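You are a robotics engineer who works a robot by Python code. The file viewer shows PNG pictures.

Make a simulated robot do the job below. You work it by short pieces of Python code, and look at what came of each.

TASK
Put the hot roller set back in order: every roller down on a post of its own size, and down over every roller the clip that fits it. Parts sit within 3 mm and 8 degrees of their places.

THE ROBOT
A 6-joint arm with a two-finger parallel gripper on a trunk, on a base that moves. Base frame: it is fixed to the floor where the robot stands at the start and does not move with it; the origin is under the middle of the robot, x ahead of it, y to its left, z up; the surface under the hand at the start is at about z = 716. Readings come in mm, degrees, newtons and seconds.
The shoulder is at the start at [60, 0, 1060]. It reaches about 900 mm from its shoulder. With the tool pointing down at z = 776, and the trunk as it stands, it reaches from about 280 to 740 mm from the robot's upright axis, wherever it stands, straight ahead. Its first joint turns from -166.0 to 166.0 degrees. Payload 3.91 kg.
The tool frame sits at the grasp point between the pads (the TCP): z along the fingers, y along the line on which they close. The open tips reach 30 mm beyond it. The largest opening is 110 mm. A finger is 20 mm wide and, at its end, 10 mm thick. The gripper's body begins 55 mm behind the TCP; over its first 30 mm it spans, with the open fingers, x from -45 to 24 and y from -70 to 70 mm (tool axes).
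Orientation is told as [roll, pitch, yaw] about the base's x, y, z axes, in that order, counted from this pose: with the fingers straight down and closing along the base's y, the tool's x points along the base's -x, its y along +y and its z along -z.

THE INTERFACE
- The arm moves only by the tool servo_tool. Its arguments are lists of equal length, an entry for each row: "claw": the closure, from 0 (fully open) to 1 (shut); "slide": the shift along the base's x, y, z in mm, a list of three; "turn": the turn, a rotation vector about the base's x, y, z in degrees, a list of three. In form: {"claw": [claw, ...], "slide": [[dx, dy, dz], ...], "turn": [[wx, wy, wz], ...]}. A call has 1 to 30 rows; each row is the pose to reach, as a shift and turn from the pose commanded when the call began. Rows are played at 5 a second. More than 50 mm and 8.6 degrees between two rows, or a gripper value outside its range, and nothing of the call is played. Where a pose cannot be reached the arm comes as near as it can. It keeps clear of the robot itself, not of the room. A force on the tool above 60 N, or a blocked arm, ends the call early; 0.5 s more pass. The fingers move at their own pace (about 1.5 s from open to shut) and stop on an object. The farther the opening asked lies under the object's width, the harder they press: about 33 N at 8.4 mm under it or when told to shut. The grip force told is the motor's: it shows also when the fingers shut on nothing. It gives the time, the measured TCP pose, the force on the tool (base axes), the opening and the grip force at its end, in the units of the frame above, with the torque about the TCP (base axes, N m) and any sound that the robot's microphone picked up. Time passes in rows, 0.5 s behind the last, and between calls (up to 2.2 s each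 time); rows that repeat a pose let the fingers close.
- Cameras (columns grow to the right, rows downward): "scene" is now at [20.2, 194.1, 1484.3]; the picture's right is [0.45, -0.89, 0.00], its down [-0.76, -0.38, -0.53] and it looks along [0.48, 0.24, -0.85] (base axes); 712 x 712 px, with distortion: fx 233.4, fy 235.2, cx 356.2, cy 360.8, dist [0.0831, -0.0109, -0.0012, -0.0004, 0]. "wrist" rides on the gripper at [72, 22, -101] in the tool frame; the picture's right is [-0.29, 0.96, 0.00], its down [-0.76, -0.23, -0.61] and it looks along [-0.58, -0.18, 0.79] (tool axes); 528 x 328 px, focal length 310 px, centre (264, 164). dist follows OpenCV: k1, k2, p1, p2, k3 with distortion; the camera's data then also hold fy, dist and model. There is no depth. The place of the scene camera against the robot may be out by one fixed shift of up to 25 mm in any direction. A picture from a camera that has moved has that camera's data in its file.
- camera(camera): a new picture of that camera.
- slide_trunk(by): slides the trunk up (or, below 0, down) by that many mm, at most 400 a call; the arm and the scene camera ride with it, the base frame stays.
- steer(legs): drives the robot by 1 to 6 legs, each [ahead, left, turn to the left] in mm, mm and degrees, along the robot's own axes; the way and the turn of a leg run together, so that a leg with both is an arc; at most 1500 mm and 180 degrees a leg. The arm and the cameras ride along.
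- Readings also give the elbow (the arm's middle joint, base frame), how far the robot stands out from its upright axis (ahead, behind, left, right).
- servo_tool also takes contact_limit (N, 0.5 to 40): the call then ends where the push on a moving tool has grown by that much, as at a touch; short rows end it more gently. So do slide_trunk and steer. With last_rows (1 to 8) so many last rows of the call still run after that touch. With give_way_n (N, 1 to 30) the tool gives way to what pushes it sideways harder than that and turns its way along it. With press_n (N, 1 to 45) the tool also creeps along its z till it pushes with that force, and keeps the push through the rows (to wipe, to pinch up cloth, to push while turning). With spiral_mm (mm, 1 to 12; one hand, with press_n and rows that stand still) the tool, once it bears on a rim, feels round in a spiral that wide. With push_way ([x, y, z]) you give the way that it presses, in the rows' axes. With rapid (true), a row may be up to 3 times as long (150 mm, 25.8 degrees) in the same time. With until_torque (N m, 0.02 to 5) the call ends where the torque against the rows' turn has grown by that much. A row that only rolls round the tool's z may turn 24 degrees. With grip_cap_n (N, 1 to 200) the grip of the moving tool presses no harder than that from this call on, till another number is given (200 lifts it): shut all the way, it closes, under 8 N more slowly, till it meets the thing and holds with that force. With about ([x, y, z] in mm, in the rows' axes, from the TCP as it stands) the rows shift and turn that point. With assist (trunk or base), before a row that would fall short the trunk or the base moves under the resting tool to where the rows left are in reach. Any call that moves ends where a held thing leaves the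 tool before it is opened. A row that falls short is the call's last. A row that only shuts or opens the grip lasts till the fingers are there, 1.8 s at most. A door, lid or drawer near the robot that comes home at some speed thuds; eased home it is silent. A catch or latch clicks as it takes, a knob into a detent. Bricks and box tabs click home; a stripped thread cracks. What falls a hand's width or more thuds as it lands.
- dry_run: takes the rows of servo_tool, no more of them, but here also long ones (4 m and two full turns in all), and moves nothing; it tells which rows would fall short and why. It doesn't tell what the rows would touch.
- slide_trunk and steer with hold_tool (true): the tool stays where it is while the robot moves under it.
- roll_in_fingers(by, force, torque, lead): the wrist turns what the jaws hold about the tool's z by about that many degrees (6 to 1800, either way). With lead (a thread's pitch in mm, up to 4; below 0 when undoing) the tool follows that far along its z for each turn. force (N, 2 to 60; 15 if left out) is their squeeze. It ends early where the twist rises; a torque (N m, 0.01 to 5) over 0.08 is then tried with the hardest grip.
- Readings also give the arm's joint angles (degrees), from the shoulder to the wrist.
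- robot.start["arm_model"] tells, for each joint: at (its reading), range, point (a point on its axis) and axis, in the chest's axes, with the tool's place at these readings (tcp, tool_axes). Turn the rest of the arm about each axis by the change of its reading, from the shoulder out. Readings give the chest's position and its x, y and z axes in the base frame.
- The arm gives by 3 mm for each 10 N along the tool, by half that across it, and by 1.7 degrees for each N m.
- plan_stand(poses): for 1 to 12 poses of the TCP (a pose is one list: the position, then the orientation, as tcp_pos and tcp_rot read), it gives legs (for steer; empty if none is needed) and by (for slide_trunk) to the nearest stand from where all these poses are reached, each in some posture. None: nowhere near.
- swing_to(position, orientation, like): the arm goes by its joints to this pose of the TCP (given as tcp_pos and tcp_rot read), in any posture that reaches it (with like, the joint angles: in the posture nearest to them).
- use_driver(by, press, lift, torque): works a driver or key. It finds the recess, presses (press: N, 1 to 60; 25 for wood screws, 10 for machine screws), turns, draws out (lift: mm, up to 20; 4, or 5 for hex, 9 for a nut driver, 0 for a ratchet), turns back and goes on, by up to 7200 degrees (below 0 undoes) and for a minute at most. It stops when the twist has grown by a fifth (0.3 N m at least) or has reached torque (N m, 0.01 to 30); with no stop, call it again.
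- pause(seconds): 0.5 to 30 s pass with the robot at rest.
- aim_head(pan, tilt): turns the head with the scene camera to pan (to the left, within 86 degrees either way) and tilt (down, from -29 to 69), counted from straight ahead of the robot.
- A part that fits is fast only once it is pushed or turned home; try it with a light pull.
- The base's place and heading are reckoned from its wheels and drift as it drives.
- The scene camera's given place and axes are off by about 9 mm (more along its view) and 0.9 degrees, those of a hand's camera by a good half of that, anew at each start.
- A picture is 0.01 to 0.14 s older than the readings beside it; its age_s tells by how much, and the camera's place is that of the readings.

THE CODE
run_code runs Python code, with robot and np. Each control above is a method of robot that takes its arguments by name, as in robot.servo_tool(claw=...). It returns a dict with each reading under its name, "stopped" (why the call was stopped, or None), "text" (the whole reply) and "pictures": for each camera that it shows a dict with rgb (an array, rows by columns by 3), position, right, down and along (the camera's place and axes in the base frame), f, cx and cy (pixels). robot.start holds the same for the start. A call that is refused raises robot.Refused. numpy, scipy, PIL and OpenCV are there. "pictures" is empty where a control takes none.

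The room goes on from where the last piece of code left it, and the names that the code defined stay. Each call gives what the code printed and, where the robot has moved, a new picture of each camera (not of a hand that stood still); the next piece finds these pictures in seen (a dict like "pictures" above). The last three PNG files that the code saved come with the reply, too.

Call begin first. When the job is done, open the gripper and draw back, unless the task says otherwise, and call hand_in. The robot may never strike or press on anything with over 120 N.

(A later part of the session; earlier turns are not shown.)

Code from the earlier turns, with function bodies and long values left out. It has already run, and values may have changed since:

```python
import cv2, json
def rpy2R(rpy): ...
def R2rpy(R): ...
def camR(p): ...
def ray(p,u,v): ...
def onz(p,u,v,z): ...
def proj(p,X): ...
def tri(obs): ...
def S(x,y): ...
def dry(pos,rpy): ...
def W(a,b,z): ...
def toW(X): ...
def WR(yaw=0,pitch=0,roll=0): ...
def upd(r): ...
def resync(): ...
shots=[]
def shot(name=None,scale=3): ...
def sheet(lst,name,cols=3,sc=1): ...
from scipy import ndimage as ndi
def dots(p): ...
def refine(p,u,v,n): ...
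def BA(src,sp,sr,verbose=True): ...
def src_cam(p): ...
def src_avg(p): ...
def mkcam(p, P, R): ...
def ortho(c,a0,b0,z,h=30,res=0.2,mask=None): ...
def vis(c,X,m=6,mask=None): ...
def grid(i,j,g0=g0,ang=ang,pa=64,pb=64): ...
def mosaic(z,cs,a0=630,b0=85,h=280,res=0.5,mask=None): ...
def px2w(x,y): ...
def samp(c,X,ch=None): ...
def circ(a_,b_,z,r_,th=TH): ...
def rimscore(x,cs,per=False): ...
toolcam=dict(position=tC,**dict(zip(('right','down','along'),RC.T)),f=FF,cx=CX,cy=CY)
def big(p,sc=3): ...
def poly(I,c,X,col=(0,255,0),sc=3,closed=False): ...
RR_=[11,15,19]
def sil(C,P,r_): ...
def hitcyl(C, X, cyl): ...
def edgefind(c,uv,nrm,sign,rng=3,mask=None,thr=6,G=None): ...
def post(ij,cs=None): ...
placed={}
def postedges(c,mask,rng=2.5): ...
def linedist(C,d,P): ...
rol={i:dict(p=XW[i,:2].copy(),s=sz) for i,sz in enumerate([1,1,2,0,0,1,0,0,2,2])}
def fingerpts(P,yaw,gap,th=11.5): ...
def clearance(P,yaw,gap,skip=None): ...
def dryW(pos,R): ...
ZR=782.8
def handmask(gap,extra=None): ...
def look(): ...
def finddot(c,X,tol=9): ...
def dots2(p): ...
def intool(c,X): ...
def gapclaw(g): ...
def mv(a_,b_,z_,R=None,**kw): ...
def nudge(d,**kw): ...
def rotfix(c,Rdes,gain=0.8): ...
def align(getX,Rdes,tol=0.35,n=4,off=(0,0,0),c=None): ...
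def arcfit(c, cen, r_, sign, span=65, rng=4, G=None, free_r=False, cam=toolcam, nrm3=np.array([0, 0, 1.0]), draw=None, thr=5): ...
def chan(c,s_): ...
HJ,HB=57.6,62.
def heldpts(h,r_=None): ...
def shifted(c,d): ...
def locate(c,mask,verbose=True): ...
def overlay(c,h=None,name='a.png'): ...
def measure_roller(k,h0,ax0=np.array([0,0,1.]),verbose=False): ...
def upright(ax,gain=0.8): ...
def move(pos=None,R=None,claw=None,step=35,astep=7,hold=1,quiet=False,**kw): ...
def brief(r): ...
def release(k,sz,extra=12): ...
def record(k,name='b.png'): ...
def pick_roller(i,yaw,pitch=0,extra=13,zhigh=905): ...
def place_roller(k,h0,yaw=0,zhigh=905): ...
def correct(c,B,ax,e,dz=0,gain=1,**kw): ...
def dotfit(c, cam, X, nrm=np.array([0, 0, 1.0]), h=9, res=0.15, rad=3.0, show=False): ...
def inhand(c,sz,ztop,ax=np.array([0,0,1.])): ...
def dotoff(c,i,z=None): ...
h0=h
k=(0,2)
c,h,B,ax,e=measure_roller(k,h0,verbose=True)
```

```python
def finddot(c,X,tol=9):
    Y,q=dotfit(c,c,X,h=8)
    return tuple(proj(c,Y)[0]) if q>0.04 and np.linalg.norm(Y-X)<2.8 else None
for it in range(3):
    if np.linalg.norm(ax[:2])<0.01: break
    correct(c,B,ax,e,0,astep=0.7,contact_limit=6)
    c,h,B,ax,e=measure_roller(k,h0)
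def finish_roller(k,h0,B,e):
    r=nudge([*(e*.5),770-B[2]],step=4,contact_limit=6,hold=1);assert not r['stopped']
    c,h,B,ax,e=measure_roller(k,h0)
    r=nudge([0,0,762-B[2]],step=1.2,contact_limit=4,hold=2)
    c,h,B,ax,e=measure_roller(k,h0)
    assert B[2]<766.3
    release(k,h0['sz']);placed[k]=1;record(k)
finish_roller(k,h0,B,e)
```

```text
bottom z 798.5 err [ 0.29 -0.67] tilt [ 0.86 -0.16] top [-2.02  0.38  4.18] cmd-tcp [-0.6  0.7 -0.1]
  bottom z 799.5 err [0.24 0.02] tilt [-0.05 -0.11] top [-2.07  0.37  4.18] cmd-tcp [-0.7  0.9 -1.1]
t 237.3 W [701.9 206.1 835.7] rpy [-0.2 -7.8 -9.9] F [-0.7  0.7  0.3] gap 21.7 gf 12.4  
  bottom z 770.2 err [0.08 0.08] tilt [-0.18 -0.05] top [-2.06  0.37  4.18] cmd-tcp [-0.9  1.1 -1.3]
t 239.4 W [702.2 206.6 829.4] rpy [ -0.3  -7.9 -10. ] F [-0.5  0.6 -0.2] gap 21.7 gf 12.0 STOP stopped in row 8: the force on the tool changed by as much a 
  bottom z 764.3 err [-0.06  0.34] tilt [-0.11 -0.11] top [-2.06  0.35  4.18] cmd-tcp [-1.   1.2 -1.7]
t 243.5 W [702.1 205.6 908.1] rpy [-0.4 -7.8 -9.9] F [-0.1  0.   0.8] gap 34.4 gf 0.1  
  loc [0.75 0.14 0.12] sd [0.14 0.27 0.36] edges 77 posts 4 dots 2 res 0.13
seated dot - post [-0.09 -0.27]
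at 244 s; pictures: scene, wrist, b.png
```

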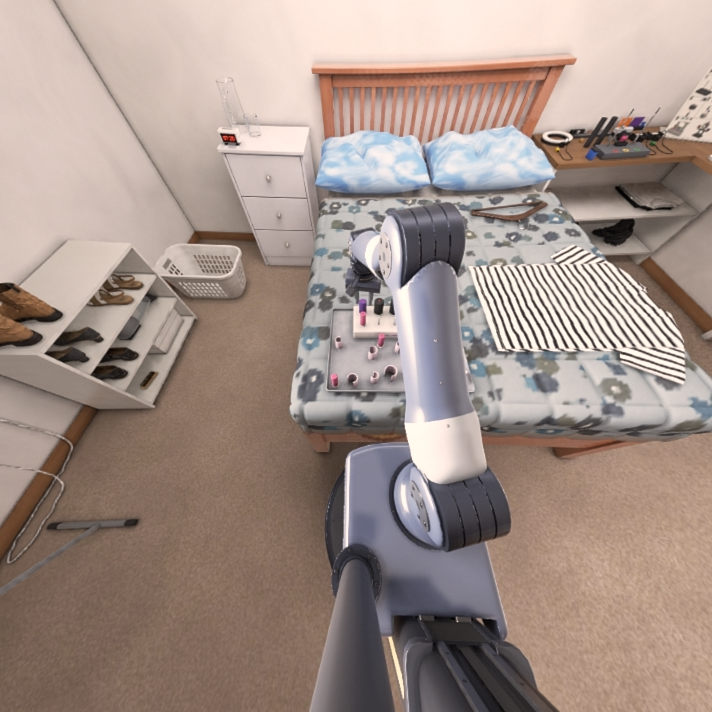

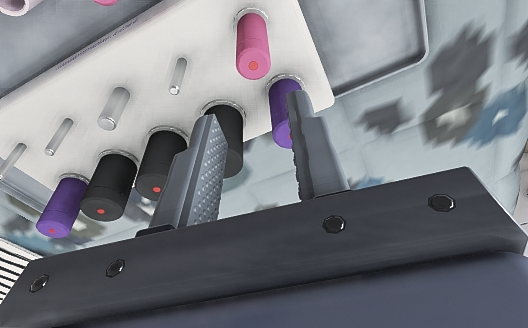

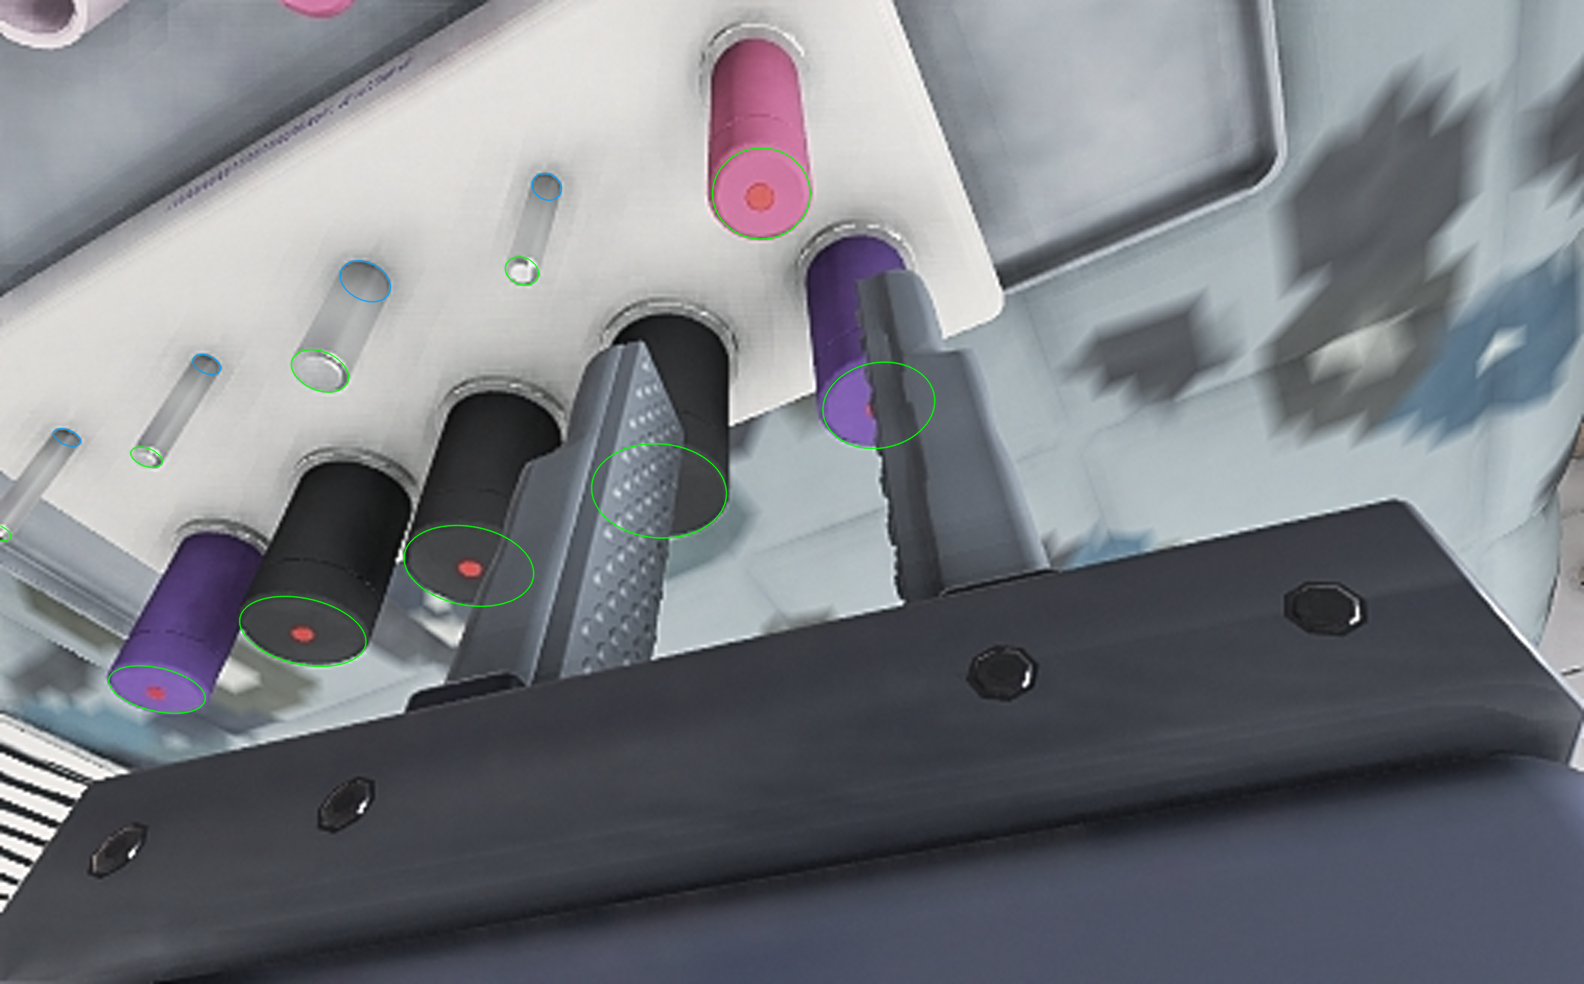

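```python
h=pick_roller(7,0)
place_roller((0,1),h,yaw=10)
```

```text
clearance 22.3
  above: seen-model [0.58 0.42] d [-0.34  0.94]
  in tool [0.73 0.87 2.77]
  in tool [0.63 0.47 2.87]
t 252.7 W [635.6 135.7 786.2] rpy [ 0.1  0.  -0. ] F [-0.1 -0.   2.5] gap 21.4 gf 12.2  
t 255.0 W [632.9 136.3 907.3] rpy [ 0.2  0.  -0. ] F [0.2 0.2 0.1] gap 21.4 gf 12.6  
  held {'top': array([1.41 , 0.323, 2.704]), 'bot': array([ 1.431,  0.209, 64.704]), 'ax': array([ 0.   , -0.002,  1.   ]), 'n': np.int64(41), 'e': np.float64(0.063), 'sz': np.int64(0), 'q': np.float64(0.143)}
  loc [0.37 0.25 0.56] sd [0.11 0.12 0.24] edges 40 posts 2 dots 3 res 0.18
  bottom z 814.0 err [-2.29  0.39] tilt [0.41 0.01] top [1.46 0.39 2.7 ] cmd-tcp [-1.9  0.6 -1. ]
  bottom z 811.8 err [-0.95 -0.15] tilt [-0.22 -0.15] top [1.49 0.38 2.7 ] cmd-tcp [-2.7  0.2 -1.2]
  bottom z 811.3 err [ 0.27 -0.18] tilt [-0.17 -0.15] top [1.48 0.38 2.7 ] cmd-tcp [-1.9  0.  -1.7]
t 260.5 W [705.3 143.4 863.2] rpy [ 0.1  0.2 10.2] F [-0.   0.1 -0.3] gap 21.4 gf 12.8  
  bottom z 799.4 err [ 0.63 -0.25] tilt [-0.14 -0.07] top [1.48 0.38 2.7 ] cmd-tcp [-1.5  0.1 -1.1]
t 262.5 W [705.8 143.  834.3] rpy [ 0.1  0.1 10.1] F [ 0.4 -0.2  0. ] gap 21.4 gf 12.6  
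  bottom z 770.4 err [0.14 0.17] tilt [-0.03  0.1 ] top [1.51 0.36 2.7 ] cmd-tcp [-1.6  0.5 -1.5]
t 264.7 W [705.7 142.  828.7] rpy [ 0.1  0.  10.1] F [ 0.5  1.4 -0.4] gap 21.4 gf 12.3 STOP stopped in row 8: the force on the tool changed by as much a 
  bottom z 764.4 err [0.28 0.22] tilt [0.07 0.09] top [1.5  0.39 2.7 ] cmd-tcp [-1.4  0.6 -1. ]
t 269.0 W [705.6 141.5 907.1] rpy [ 0.1  0.1 10.1] F [-0.5  1.   0.8] gap 34.5 gf 0.0  
  loc [0.61 0.69 0.02] sd [0.1  0.13 0.23] edges 56 posts 3 dots 5 res 0.2
seated dot - post [-0.48 -0.17]
at 269 s; pictures: scene, wrist, a.png, b.png
```

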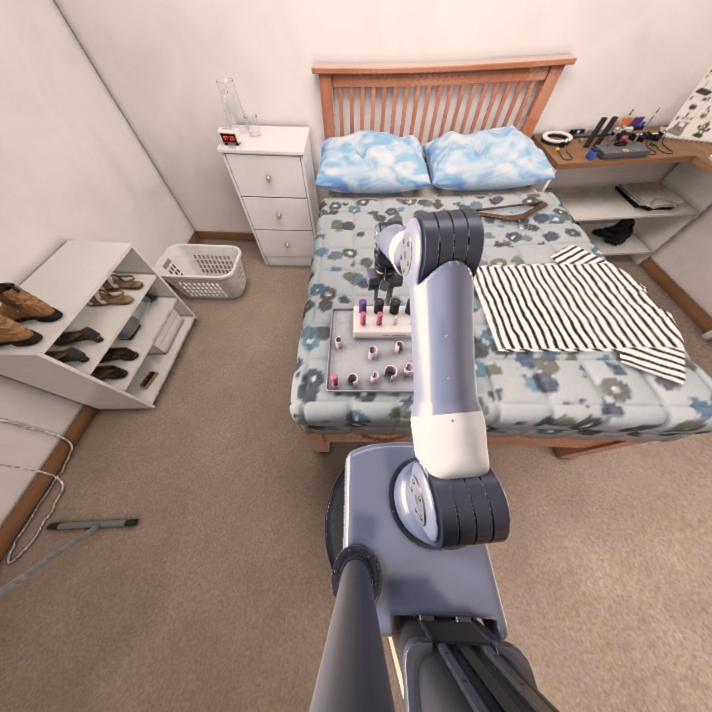

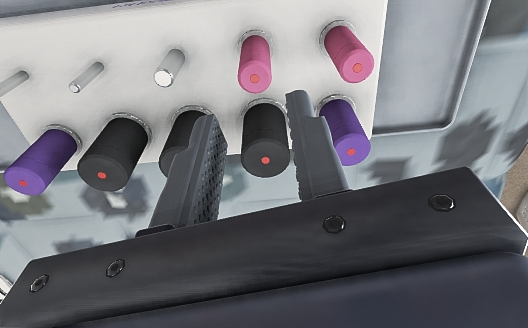

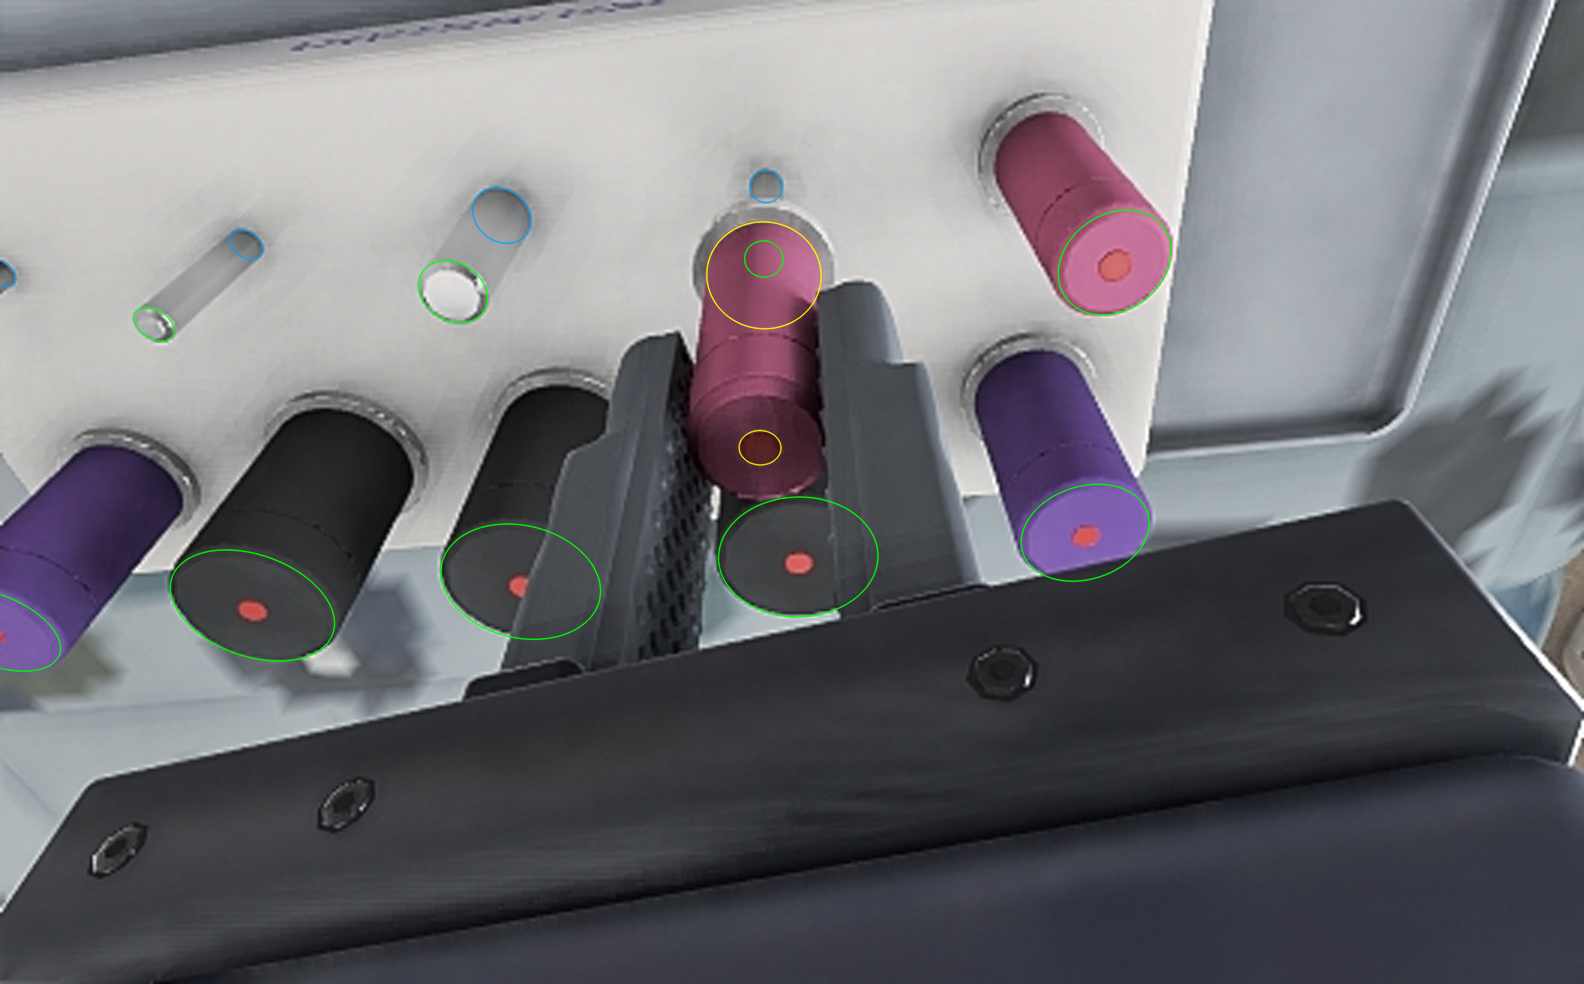

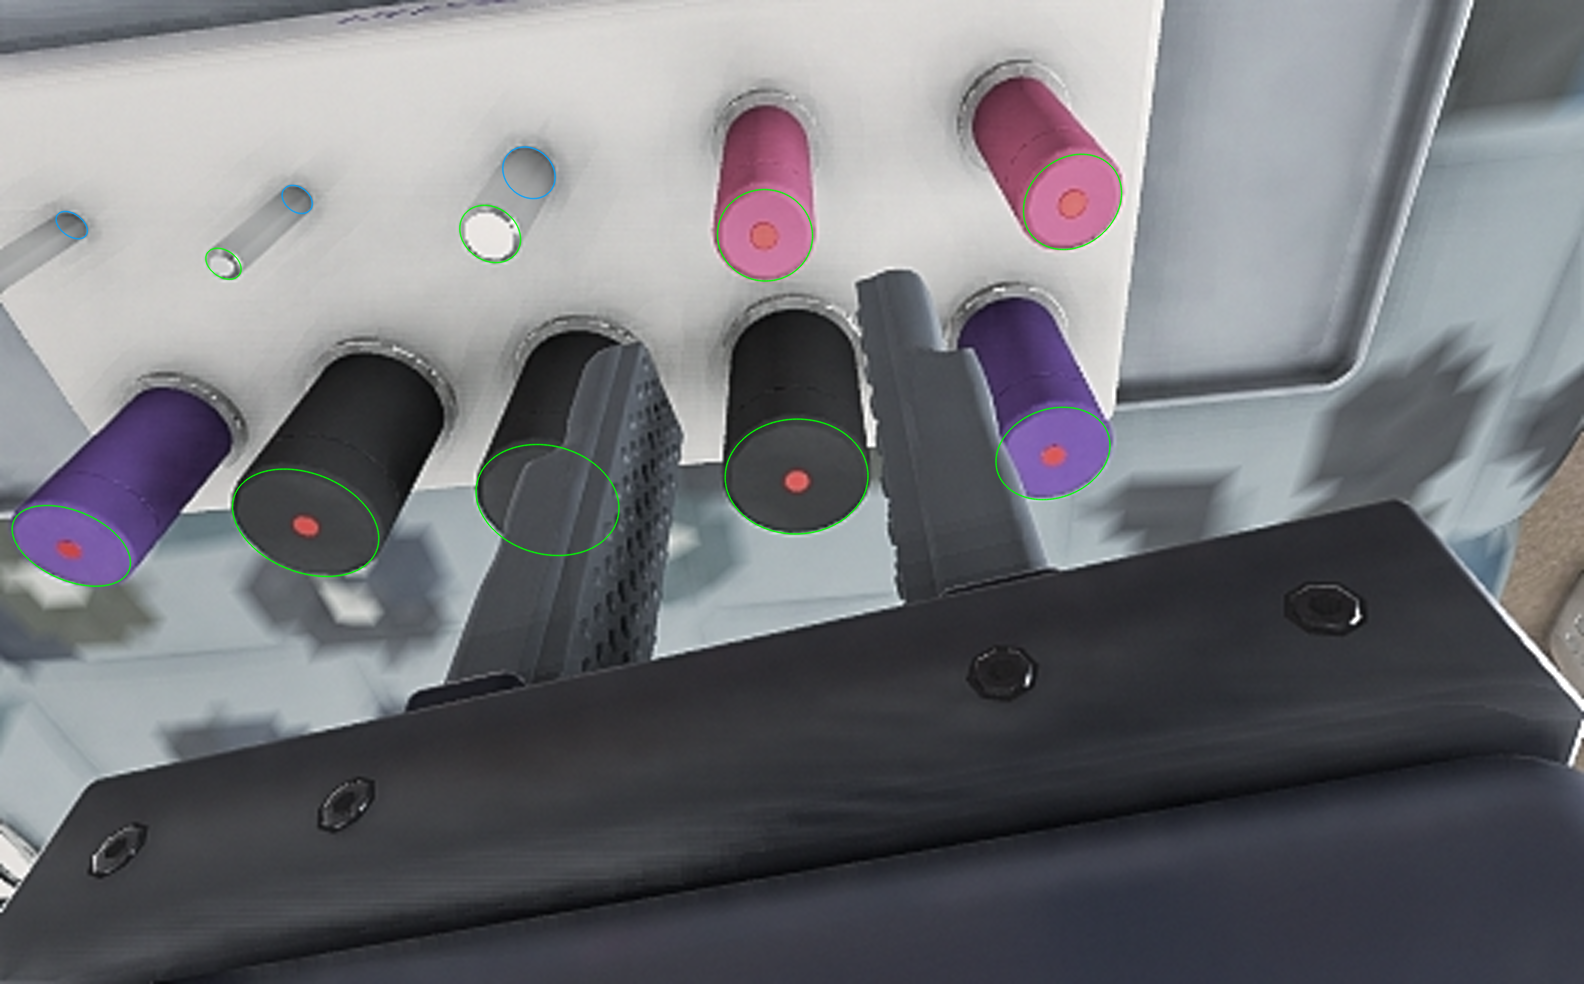

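```python
h=pick_roller(3,-50)
place_roller((0,-2),h,yaw=20)
```

```text
clearance 23.6
  above: seen-model [0.05 0.23] d [0.75 1.24]
  in tool [ 1.36 -0.23  3.53]
  in tool [-0.1  -0.91  4.55]
  in tool [0.2  0.76 4.27]
  in tool [-1.41  0.04  4.33]
  in tool [ 0.84 -0.64  2.93]
t 281.4 W [5.652e+02 1.000e-01 7.867e+02] rpy [ -0.2   0.1 -50. ] F [-0.  -0.1  0.2] gap 21.6 gf 12.3  
t 283.7 W [5.667e+02 8.000e-01 9.064e+02] rpy [ -0.2   0.1 -50. ] F [ 0.1 -0.5 -1. ] gap 21.6 gf 12.1  
  held {'top': array([-0.869,  0.309,  3.132]), 'bot': array([-0.908,  0.277, 65.132]), 'ax': array([-0.001, -0.001,  1.   ]), 'n': np.int64(41), 'e': np.float64(0.028), 'sz': np.int64(0), 'q': np.float64(0.139)}
  loc [0.52 0.1  0.  ] sd [0.24 0.28 0.6 ] edges 44 posts 2 dots 0 res 0.2
  bottom z 814.7 err [-0.89  0.96] tilt [0.65 0.07] top [-0.78  0.24  3.13] cmd-tcp [-0.3  1.  -1.7]
  bottom z 810.7 err [-0.71 -0.2 ] tilt [-0.04  0.09] top [-0.79  0.23  3.13] cmd-tcp [-0.7  0.4 -0.6]
  bottom z 810.8 err [-0.48 -0.37] tilt [-0.03  0.11] top [-0.79  0.21  3.13] cmd-tcp [-0.8  0.1 -0.9]
  bottom z 810.9 err [-0.49 -0.35] tilt [-0.02  0.15] top [-0.77  0.21  3.13] cmd-tcp [-1.1 -0.  -1.3]
  bottom z 810.3 err [ 0.76 -0.29] tilt [-0.01  0.08] top [-0.79  0.21  3.13] cmd-tcp [-0.  -0.2 -0.9]
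  bottom z 810.3 err [ 0.75 -0.29] tilt [-0.    0.03] top [-0.79  0.21  3.13] cmd-tcp [ 0.3 -0.4 -0.8]
  bottom z 810.7 err [0.05 0.73] tilt [-0.02  0.1 ] top [-0.77  0.25  3.13] cmd-tcp [-0.   0.6 -1. ]
t 294.1 W [704.  -50.  864.6] rpy [ 0.   0.2 20.3] F [ 0.5 -0.7  0.6] gap 21.6 gf 13.0  
  bottom z 799.6 err [-0.6   0.08] tilt [-0.02  0.1 ] top [-0.8   0.22  3.13] cmd-tcp [-0.6  0.3 -0.7]
t 296.1 W [704.4 -50.2 834.5] rpy [ 0.1  0.2 20.3] F [-0.2  1.5 -1. ] gap 21.6 gf 13.0  
  bottom z 769.2 err [-0.5   0.23] tilt [-0.18  0.14] top [-0.78  0.24  3.13] cmd-tcp [-1.   0.5  0.1]
t 298.3 W [703.1 -51.  828.9] rpy [-0.   0.1 20.3] F [ 0.9  0.  -0.2] gap 21.6 gf 12.6 STOP stopped in row 8: the force on the tool changed by as much a 
  bottom z 763.9 err [-0.28  0.32] tilt [-0.07  0.09] top [-0.81  0.27  3.13] cmd-tcp [-0.7  0.6 -0.2]
t 302.3 W [704.4 -50.9 906.6] rpy [ 0.   0.2 20.3] F [-0.2  0.1 -0.1] gap 34.3 gf 0.0  
  loc [-0.08  0.43  0.53] sd [0.18 0.2  0.56] edges 44 posts 2 dots 1 res 0.17
seated dot - post [-0.25  0.  ]
at 302 s; pictures: scene, wrist, a.png, b.png
```

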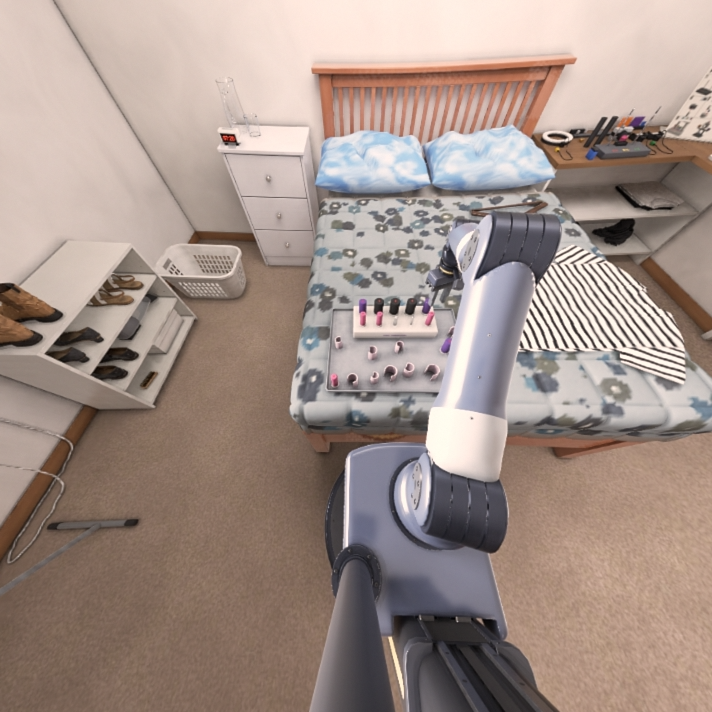

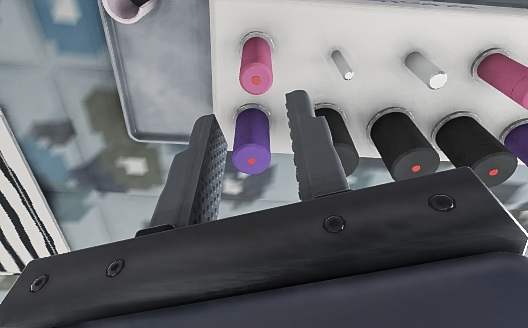

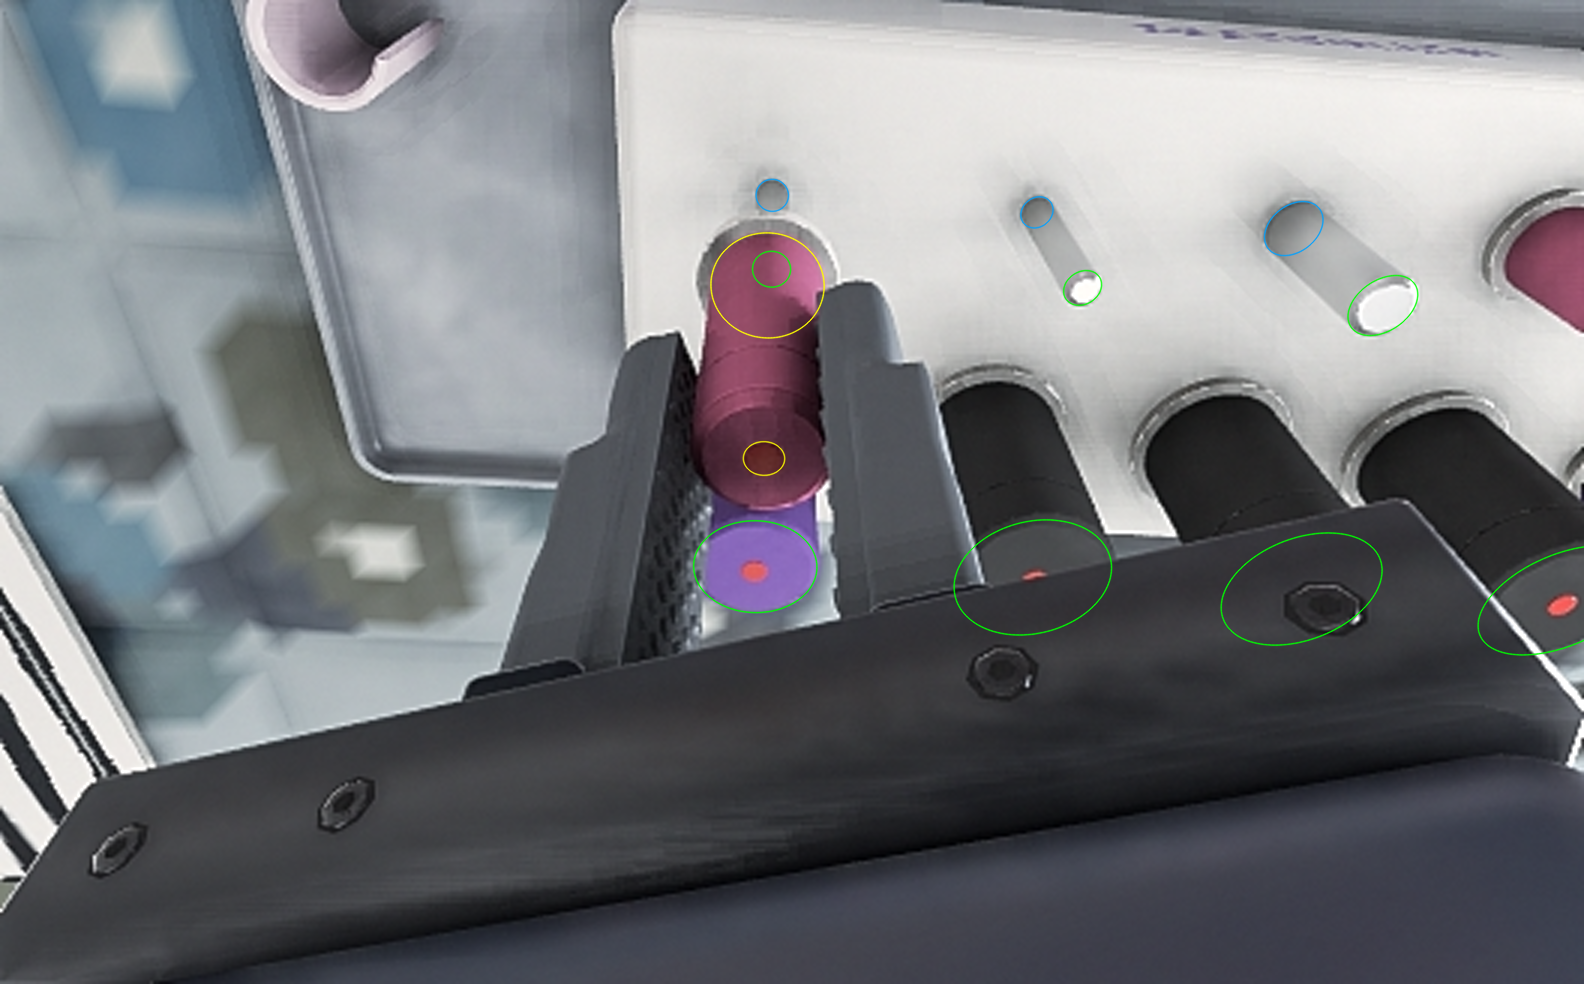

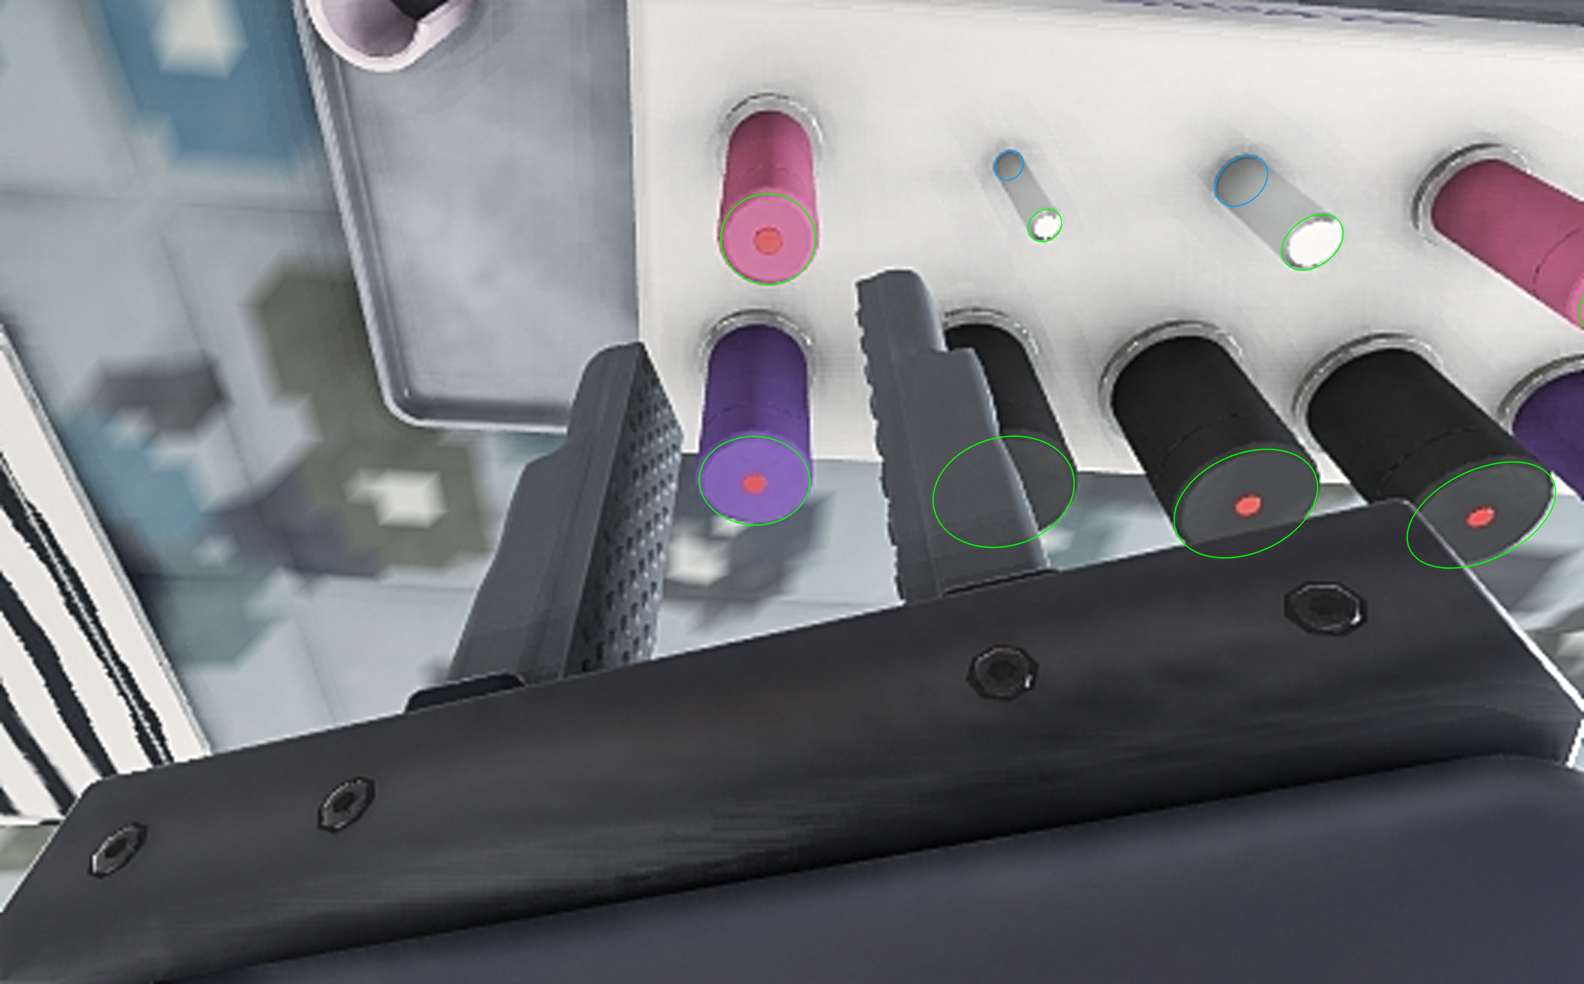

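```python
h=pick_roller(6,60)
place_roller((0,-1),h,yaw=5)
```

```text
clearance 23.8
  above: seen-model [-0.73 -1.26] d [-1.9   0.42]
  in tool [-0.13  0.93  2.97]
  in tool [-0.48 -0.2   4.52]
t 313.3 W [463.1 305.5 786.8] rpy [ 0.1 -0.1 60.3] F [ 0.9 -0.7  0.1] gap 21.5 gf 12.7  
t 315.7 W [460.4 306.2 906.5] rpy [ 0.1  0.  60.3] F [-0.2 -0.1 -0.5] gap 21.5 gf 12.0  
  held {'top': array([-0.735,  0.14 ,  4.327]), 'bot': array([-0.503,  0.28 , 66.326]), 'ax': array([0.004, 0.002, 1.   ]), 'n': np.int64(41), 'e': np.float64(0.054), 'sz': np.int64(0), 'q': np.float64(0.158)}
  loc [-0.58  0.76 -0.21] sd [0.17 0.13 0.25] edges 22 posts 1 dots 3 res 0.29
  bottom z 811.8 err [-1.41 -0.99] tilt [0.26 0.31] top [-0.65  0.15  4.33] cmd-tcp [-0.9 -0.8  1.2]
  bottom z 811.9 err [-1.21 -0.28] tilt [0.17 0.46] top [-0.66  0.14  4.33] cmd-tcp [-1.3 -0.1  0.2]
  bottom z 811.1 err [-1.02  0.63] tilt [0.12 0.02] top [-0.65  0.13  4.33] cmd-tcp [-1.6  0.6 -0. ]
  bottom z 811.6 err [-0.58  0.28] tilt [ 0.2  -0.22] top [-0.65  0.13  4.33] cmd-tcp [-1.6  0.3 -0.9]
  bottom z 810.7 err [-0.4   0.66] tilt [ 0.19 -0.16] top [-0.63  0.15  4.33] cmd-tcp [-1.7  0.9 -0.8]
  bottom z 809.9 err [0.01 0.14] tilt [ 0.17 -0.16] top [-0.63  0.12  4.33] cmd-tcp [-1.6  0.7 -0.1]
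t 325.2 W [703.3  13.9 866.2] rpy [-0.3 -0.4  5.6] F [ 0.6 -0.3  0. ] gap 21.5 gf 12.6  
  bottom z 799.8 err [0.15 0.  ] tilt [0.23 0.05] top [-0.65  0.13  4.33] cmd-tcp [-1.3  0.8  0.1]
t 327.2 W [703.3  14.3 838.5] rpy [-0.5 -0.3  5.4] F [ 1.  -0.7  0.5] gap 21.5 gf 12.8  
  bottom z 771.4 err [-0.02  0.15] tilt [ 0.25 -0.23] top [-0.61  0.14  4.33] cmd-tcp [-1.4  0.6 -1.3]
t 329.5 W [703.7  14.  829.6] rpy [-0.5 -0.3  5.4] F [ 1.2 -1.  -1. ] gap 21.5 gf 13.0 STOP stopped in row 9: the force on the tool changed by as much a 
  bottom z 763.5 err [-0.13 -0.18] tilt [ 0.21 -0.2 ] top [-0.63  0.14  4.33] cmd-tcp [-1.6  0.3 -2.4]
t 333.5 W [705.5  14.3 908. ] rpy [-0.5 -0.3  5.4] F [-0.1 -0.2 -1.4] gap 34.2 gf 0.1  
  loc [-0.45  0.12  0.67] sd [0.18 0.12 0.28] edges 22 posts 1 dots 5 res 0.34
seated dot - post [-0.07  0.22]
at 334 s; pictures: scene, wrist, a.png, b.png
```

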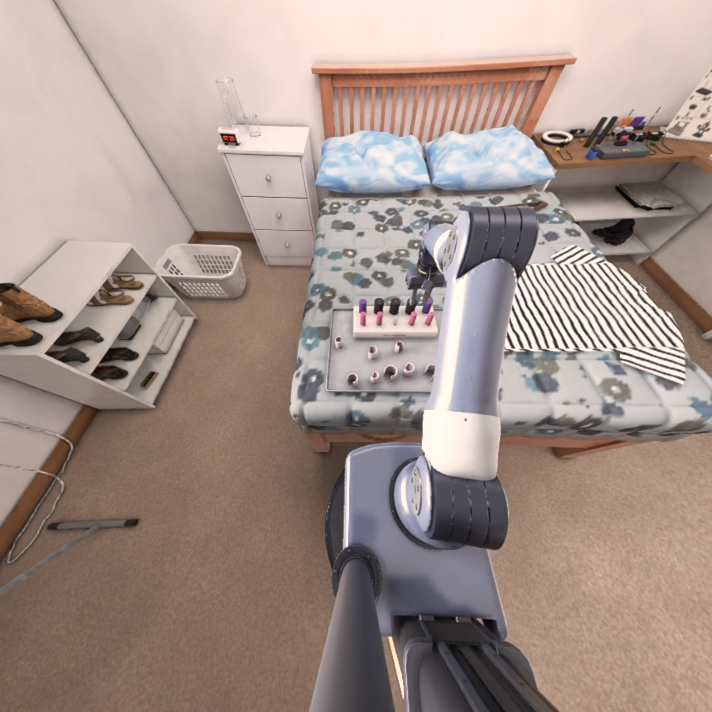

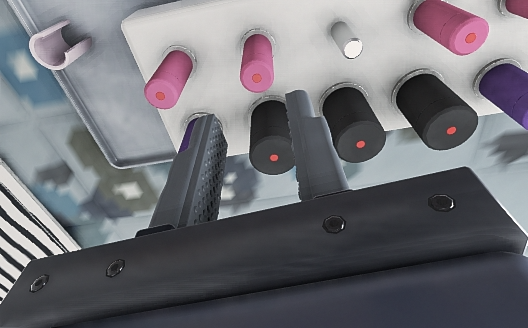

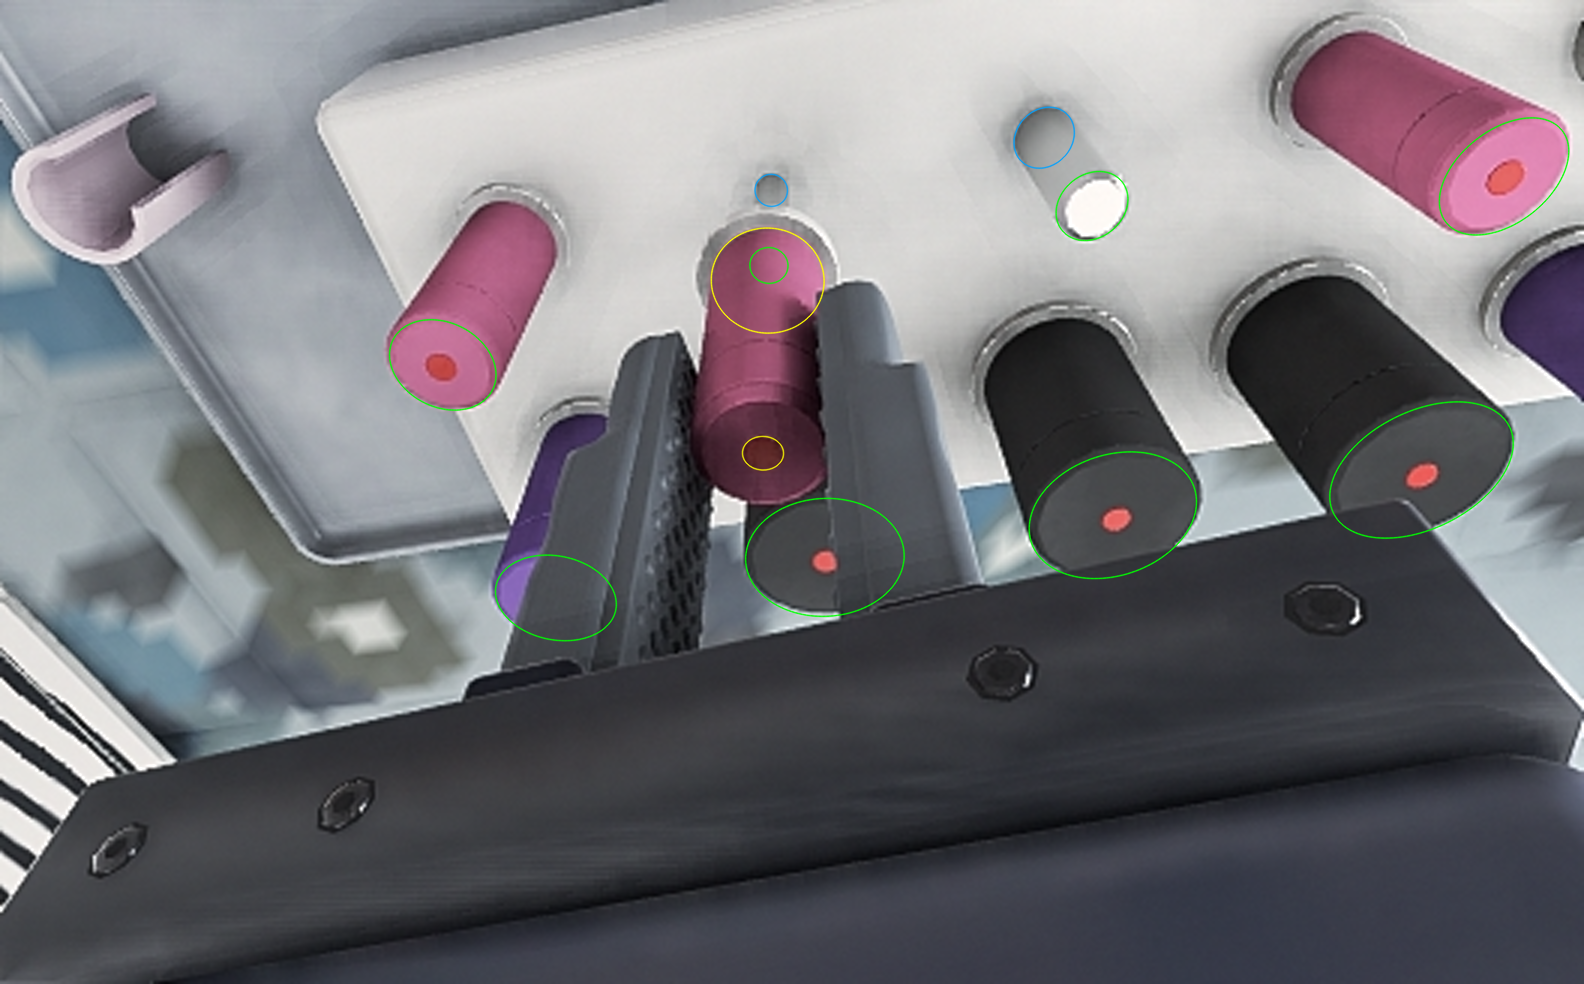

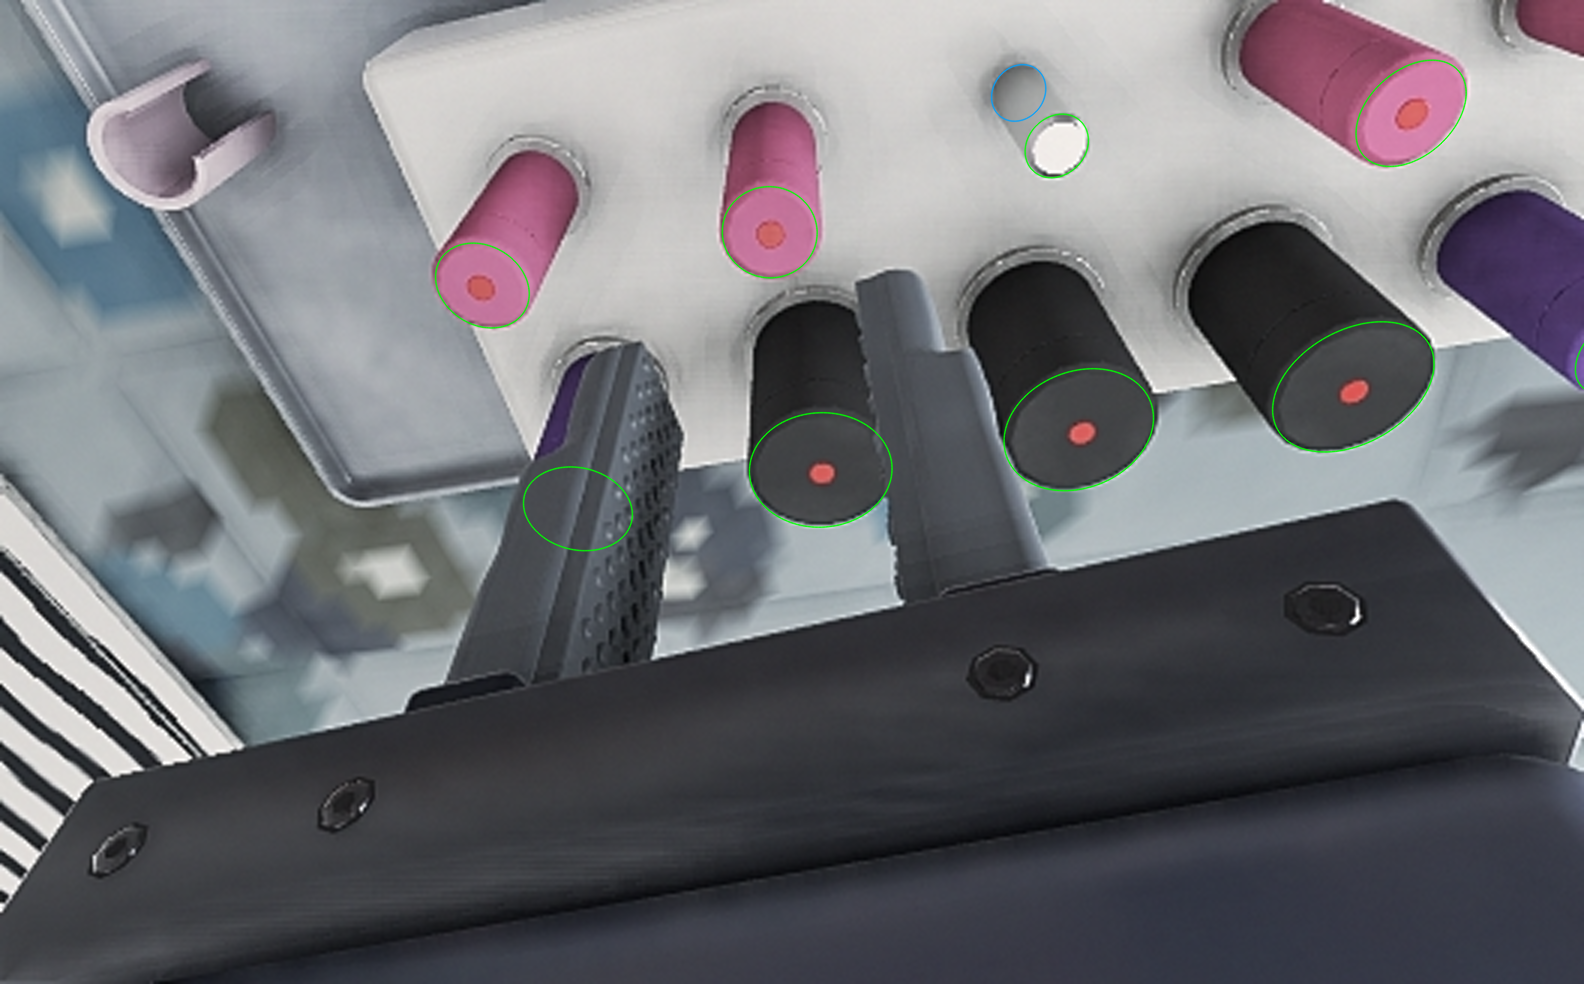

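```python
h=pick_roller(1,-40)
place_roller((0,0),h,yaw=5)
```

```text
clearance 30.2
  above: seen-model [ 0.74 -0.35] d [-1.68 -0.05]
  in tool [ 0.15 -0.05  2.84]
t 342.1 W [ 608.5 -112.   787. ] rpy [  0.1  -0.1 -39.4] F [-0.5 -0.1 -0.7] gap 29.7 gf 12.5  
t 344.4 W [ 607.7 -110.7  906.4] rpy [  0.1  -0.1 -39.4] F [-0.5  0.1  0.2] gap 29.7 gf 12.6  
  held {'top': array([-1.002,  0.126,  3.54 ]), 'bot': array([-0.575,  0.208, 65.538]), 'ax': array([0.007, 0.001, 1.   ]), 'n': np.int64(41), 'e': np.float64(0.016), 'sz': np.int64(1), 'q': np.float64(0.361)}
  loc [-0.52 -0.74  0.24] sd [0.12 0.1  0.16] edges 0 posts 0 dots 7 res 0.35
  bottom z 815.0 err [-0.55  0.88] tilt [0.16 0.53] top [-0.99  0.07  3.54] cmd-tcp [ 0.1  1.4 -2. ]
  bottom z 811.6 err [-1.11 -0.2 ] tilt [-0.01  0.02] top [-1.01  0.07  3.54] cmd-tcp [-0.8  0.6 -1.8]
  bottom z 810.8 err [-0.97 -0.59] tilt [0.07 0.11] top [-1.01  0.06  3.54] cmd-tcp [-1.1  0.3 -1.7]
  bottom z 810.8 err [-1.03 -0.54] tilt [0.07 0.11] top [-1.01  0.07  3.54] cmd-tcp [-1.6  0.  -1.9]
  bottom z 810.9 err [-0.9   0.17] tilt [0.08 0.07] top [-1.01  0.07  3.54] cmd-tcp [-2.   0.4 -2.2]
  bottom z 810.0 err [-0.56 -0.57] tilt [0.07 0.05] top [-1.01  0.07  3.54] cmd-tcp [-2.1 -0.3 -1.5]
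  bottom z 810.1 err [-0.64 -0.53] tilt [0.08 0.04] top [-1.01  0.07  3.54] cmd-tcp [-2.5 -0.5 -1.3]
Traceback (most recent call last):
  File "code41", line 2, in <module>
    place_roller((0,0),h,yaw=5)
    ~~~~~~~~~~~~^^^^^^^^^^^^^^^
  File "code28", line 48, in place_roller
    assert np.linalg.norm(e)<0.8
           ^^^^^^^^^^^^^^^^^^^^^
AssertionError
at 353 s; pictures: scene, wrist, a.png
```

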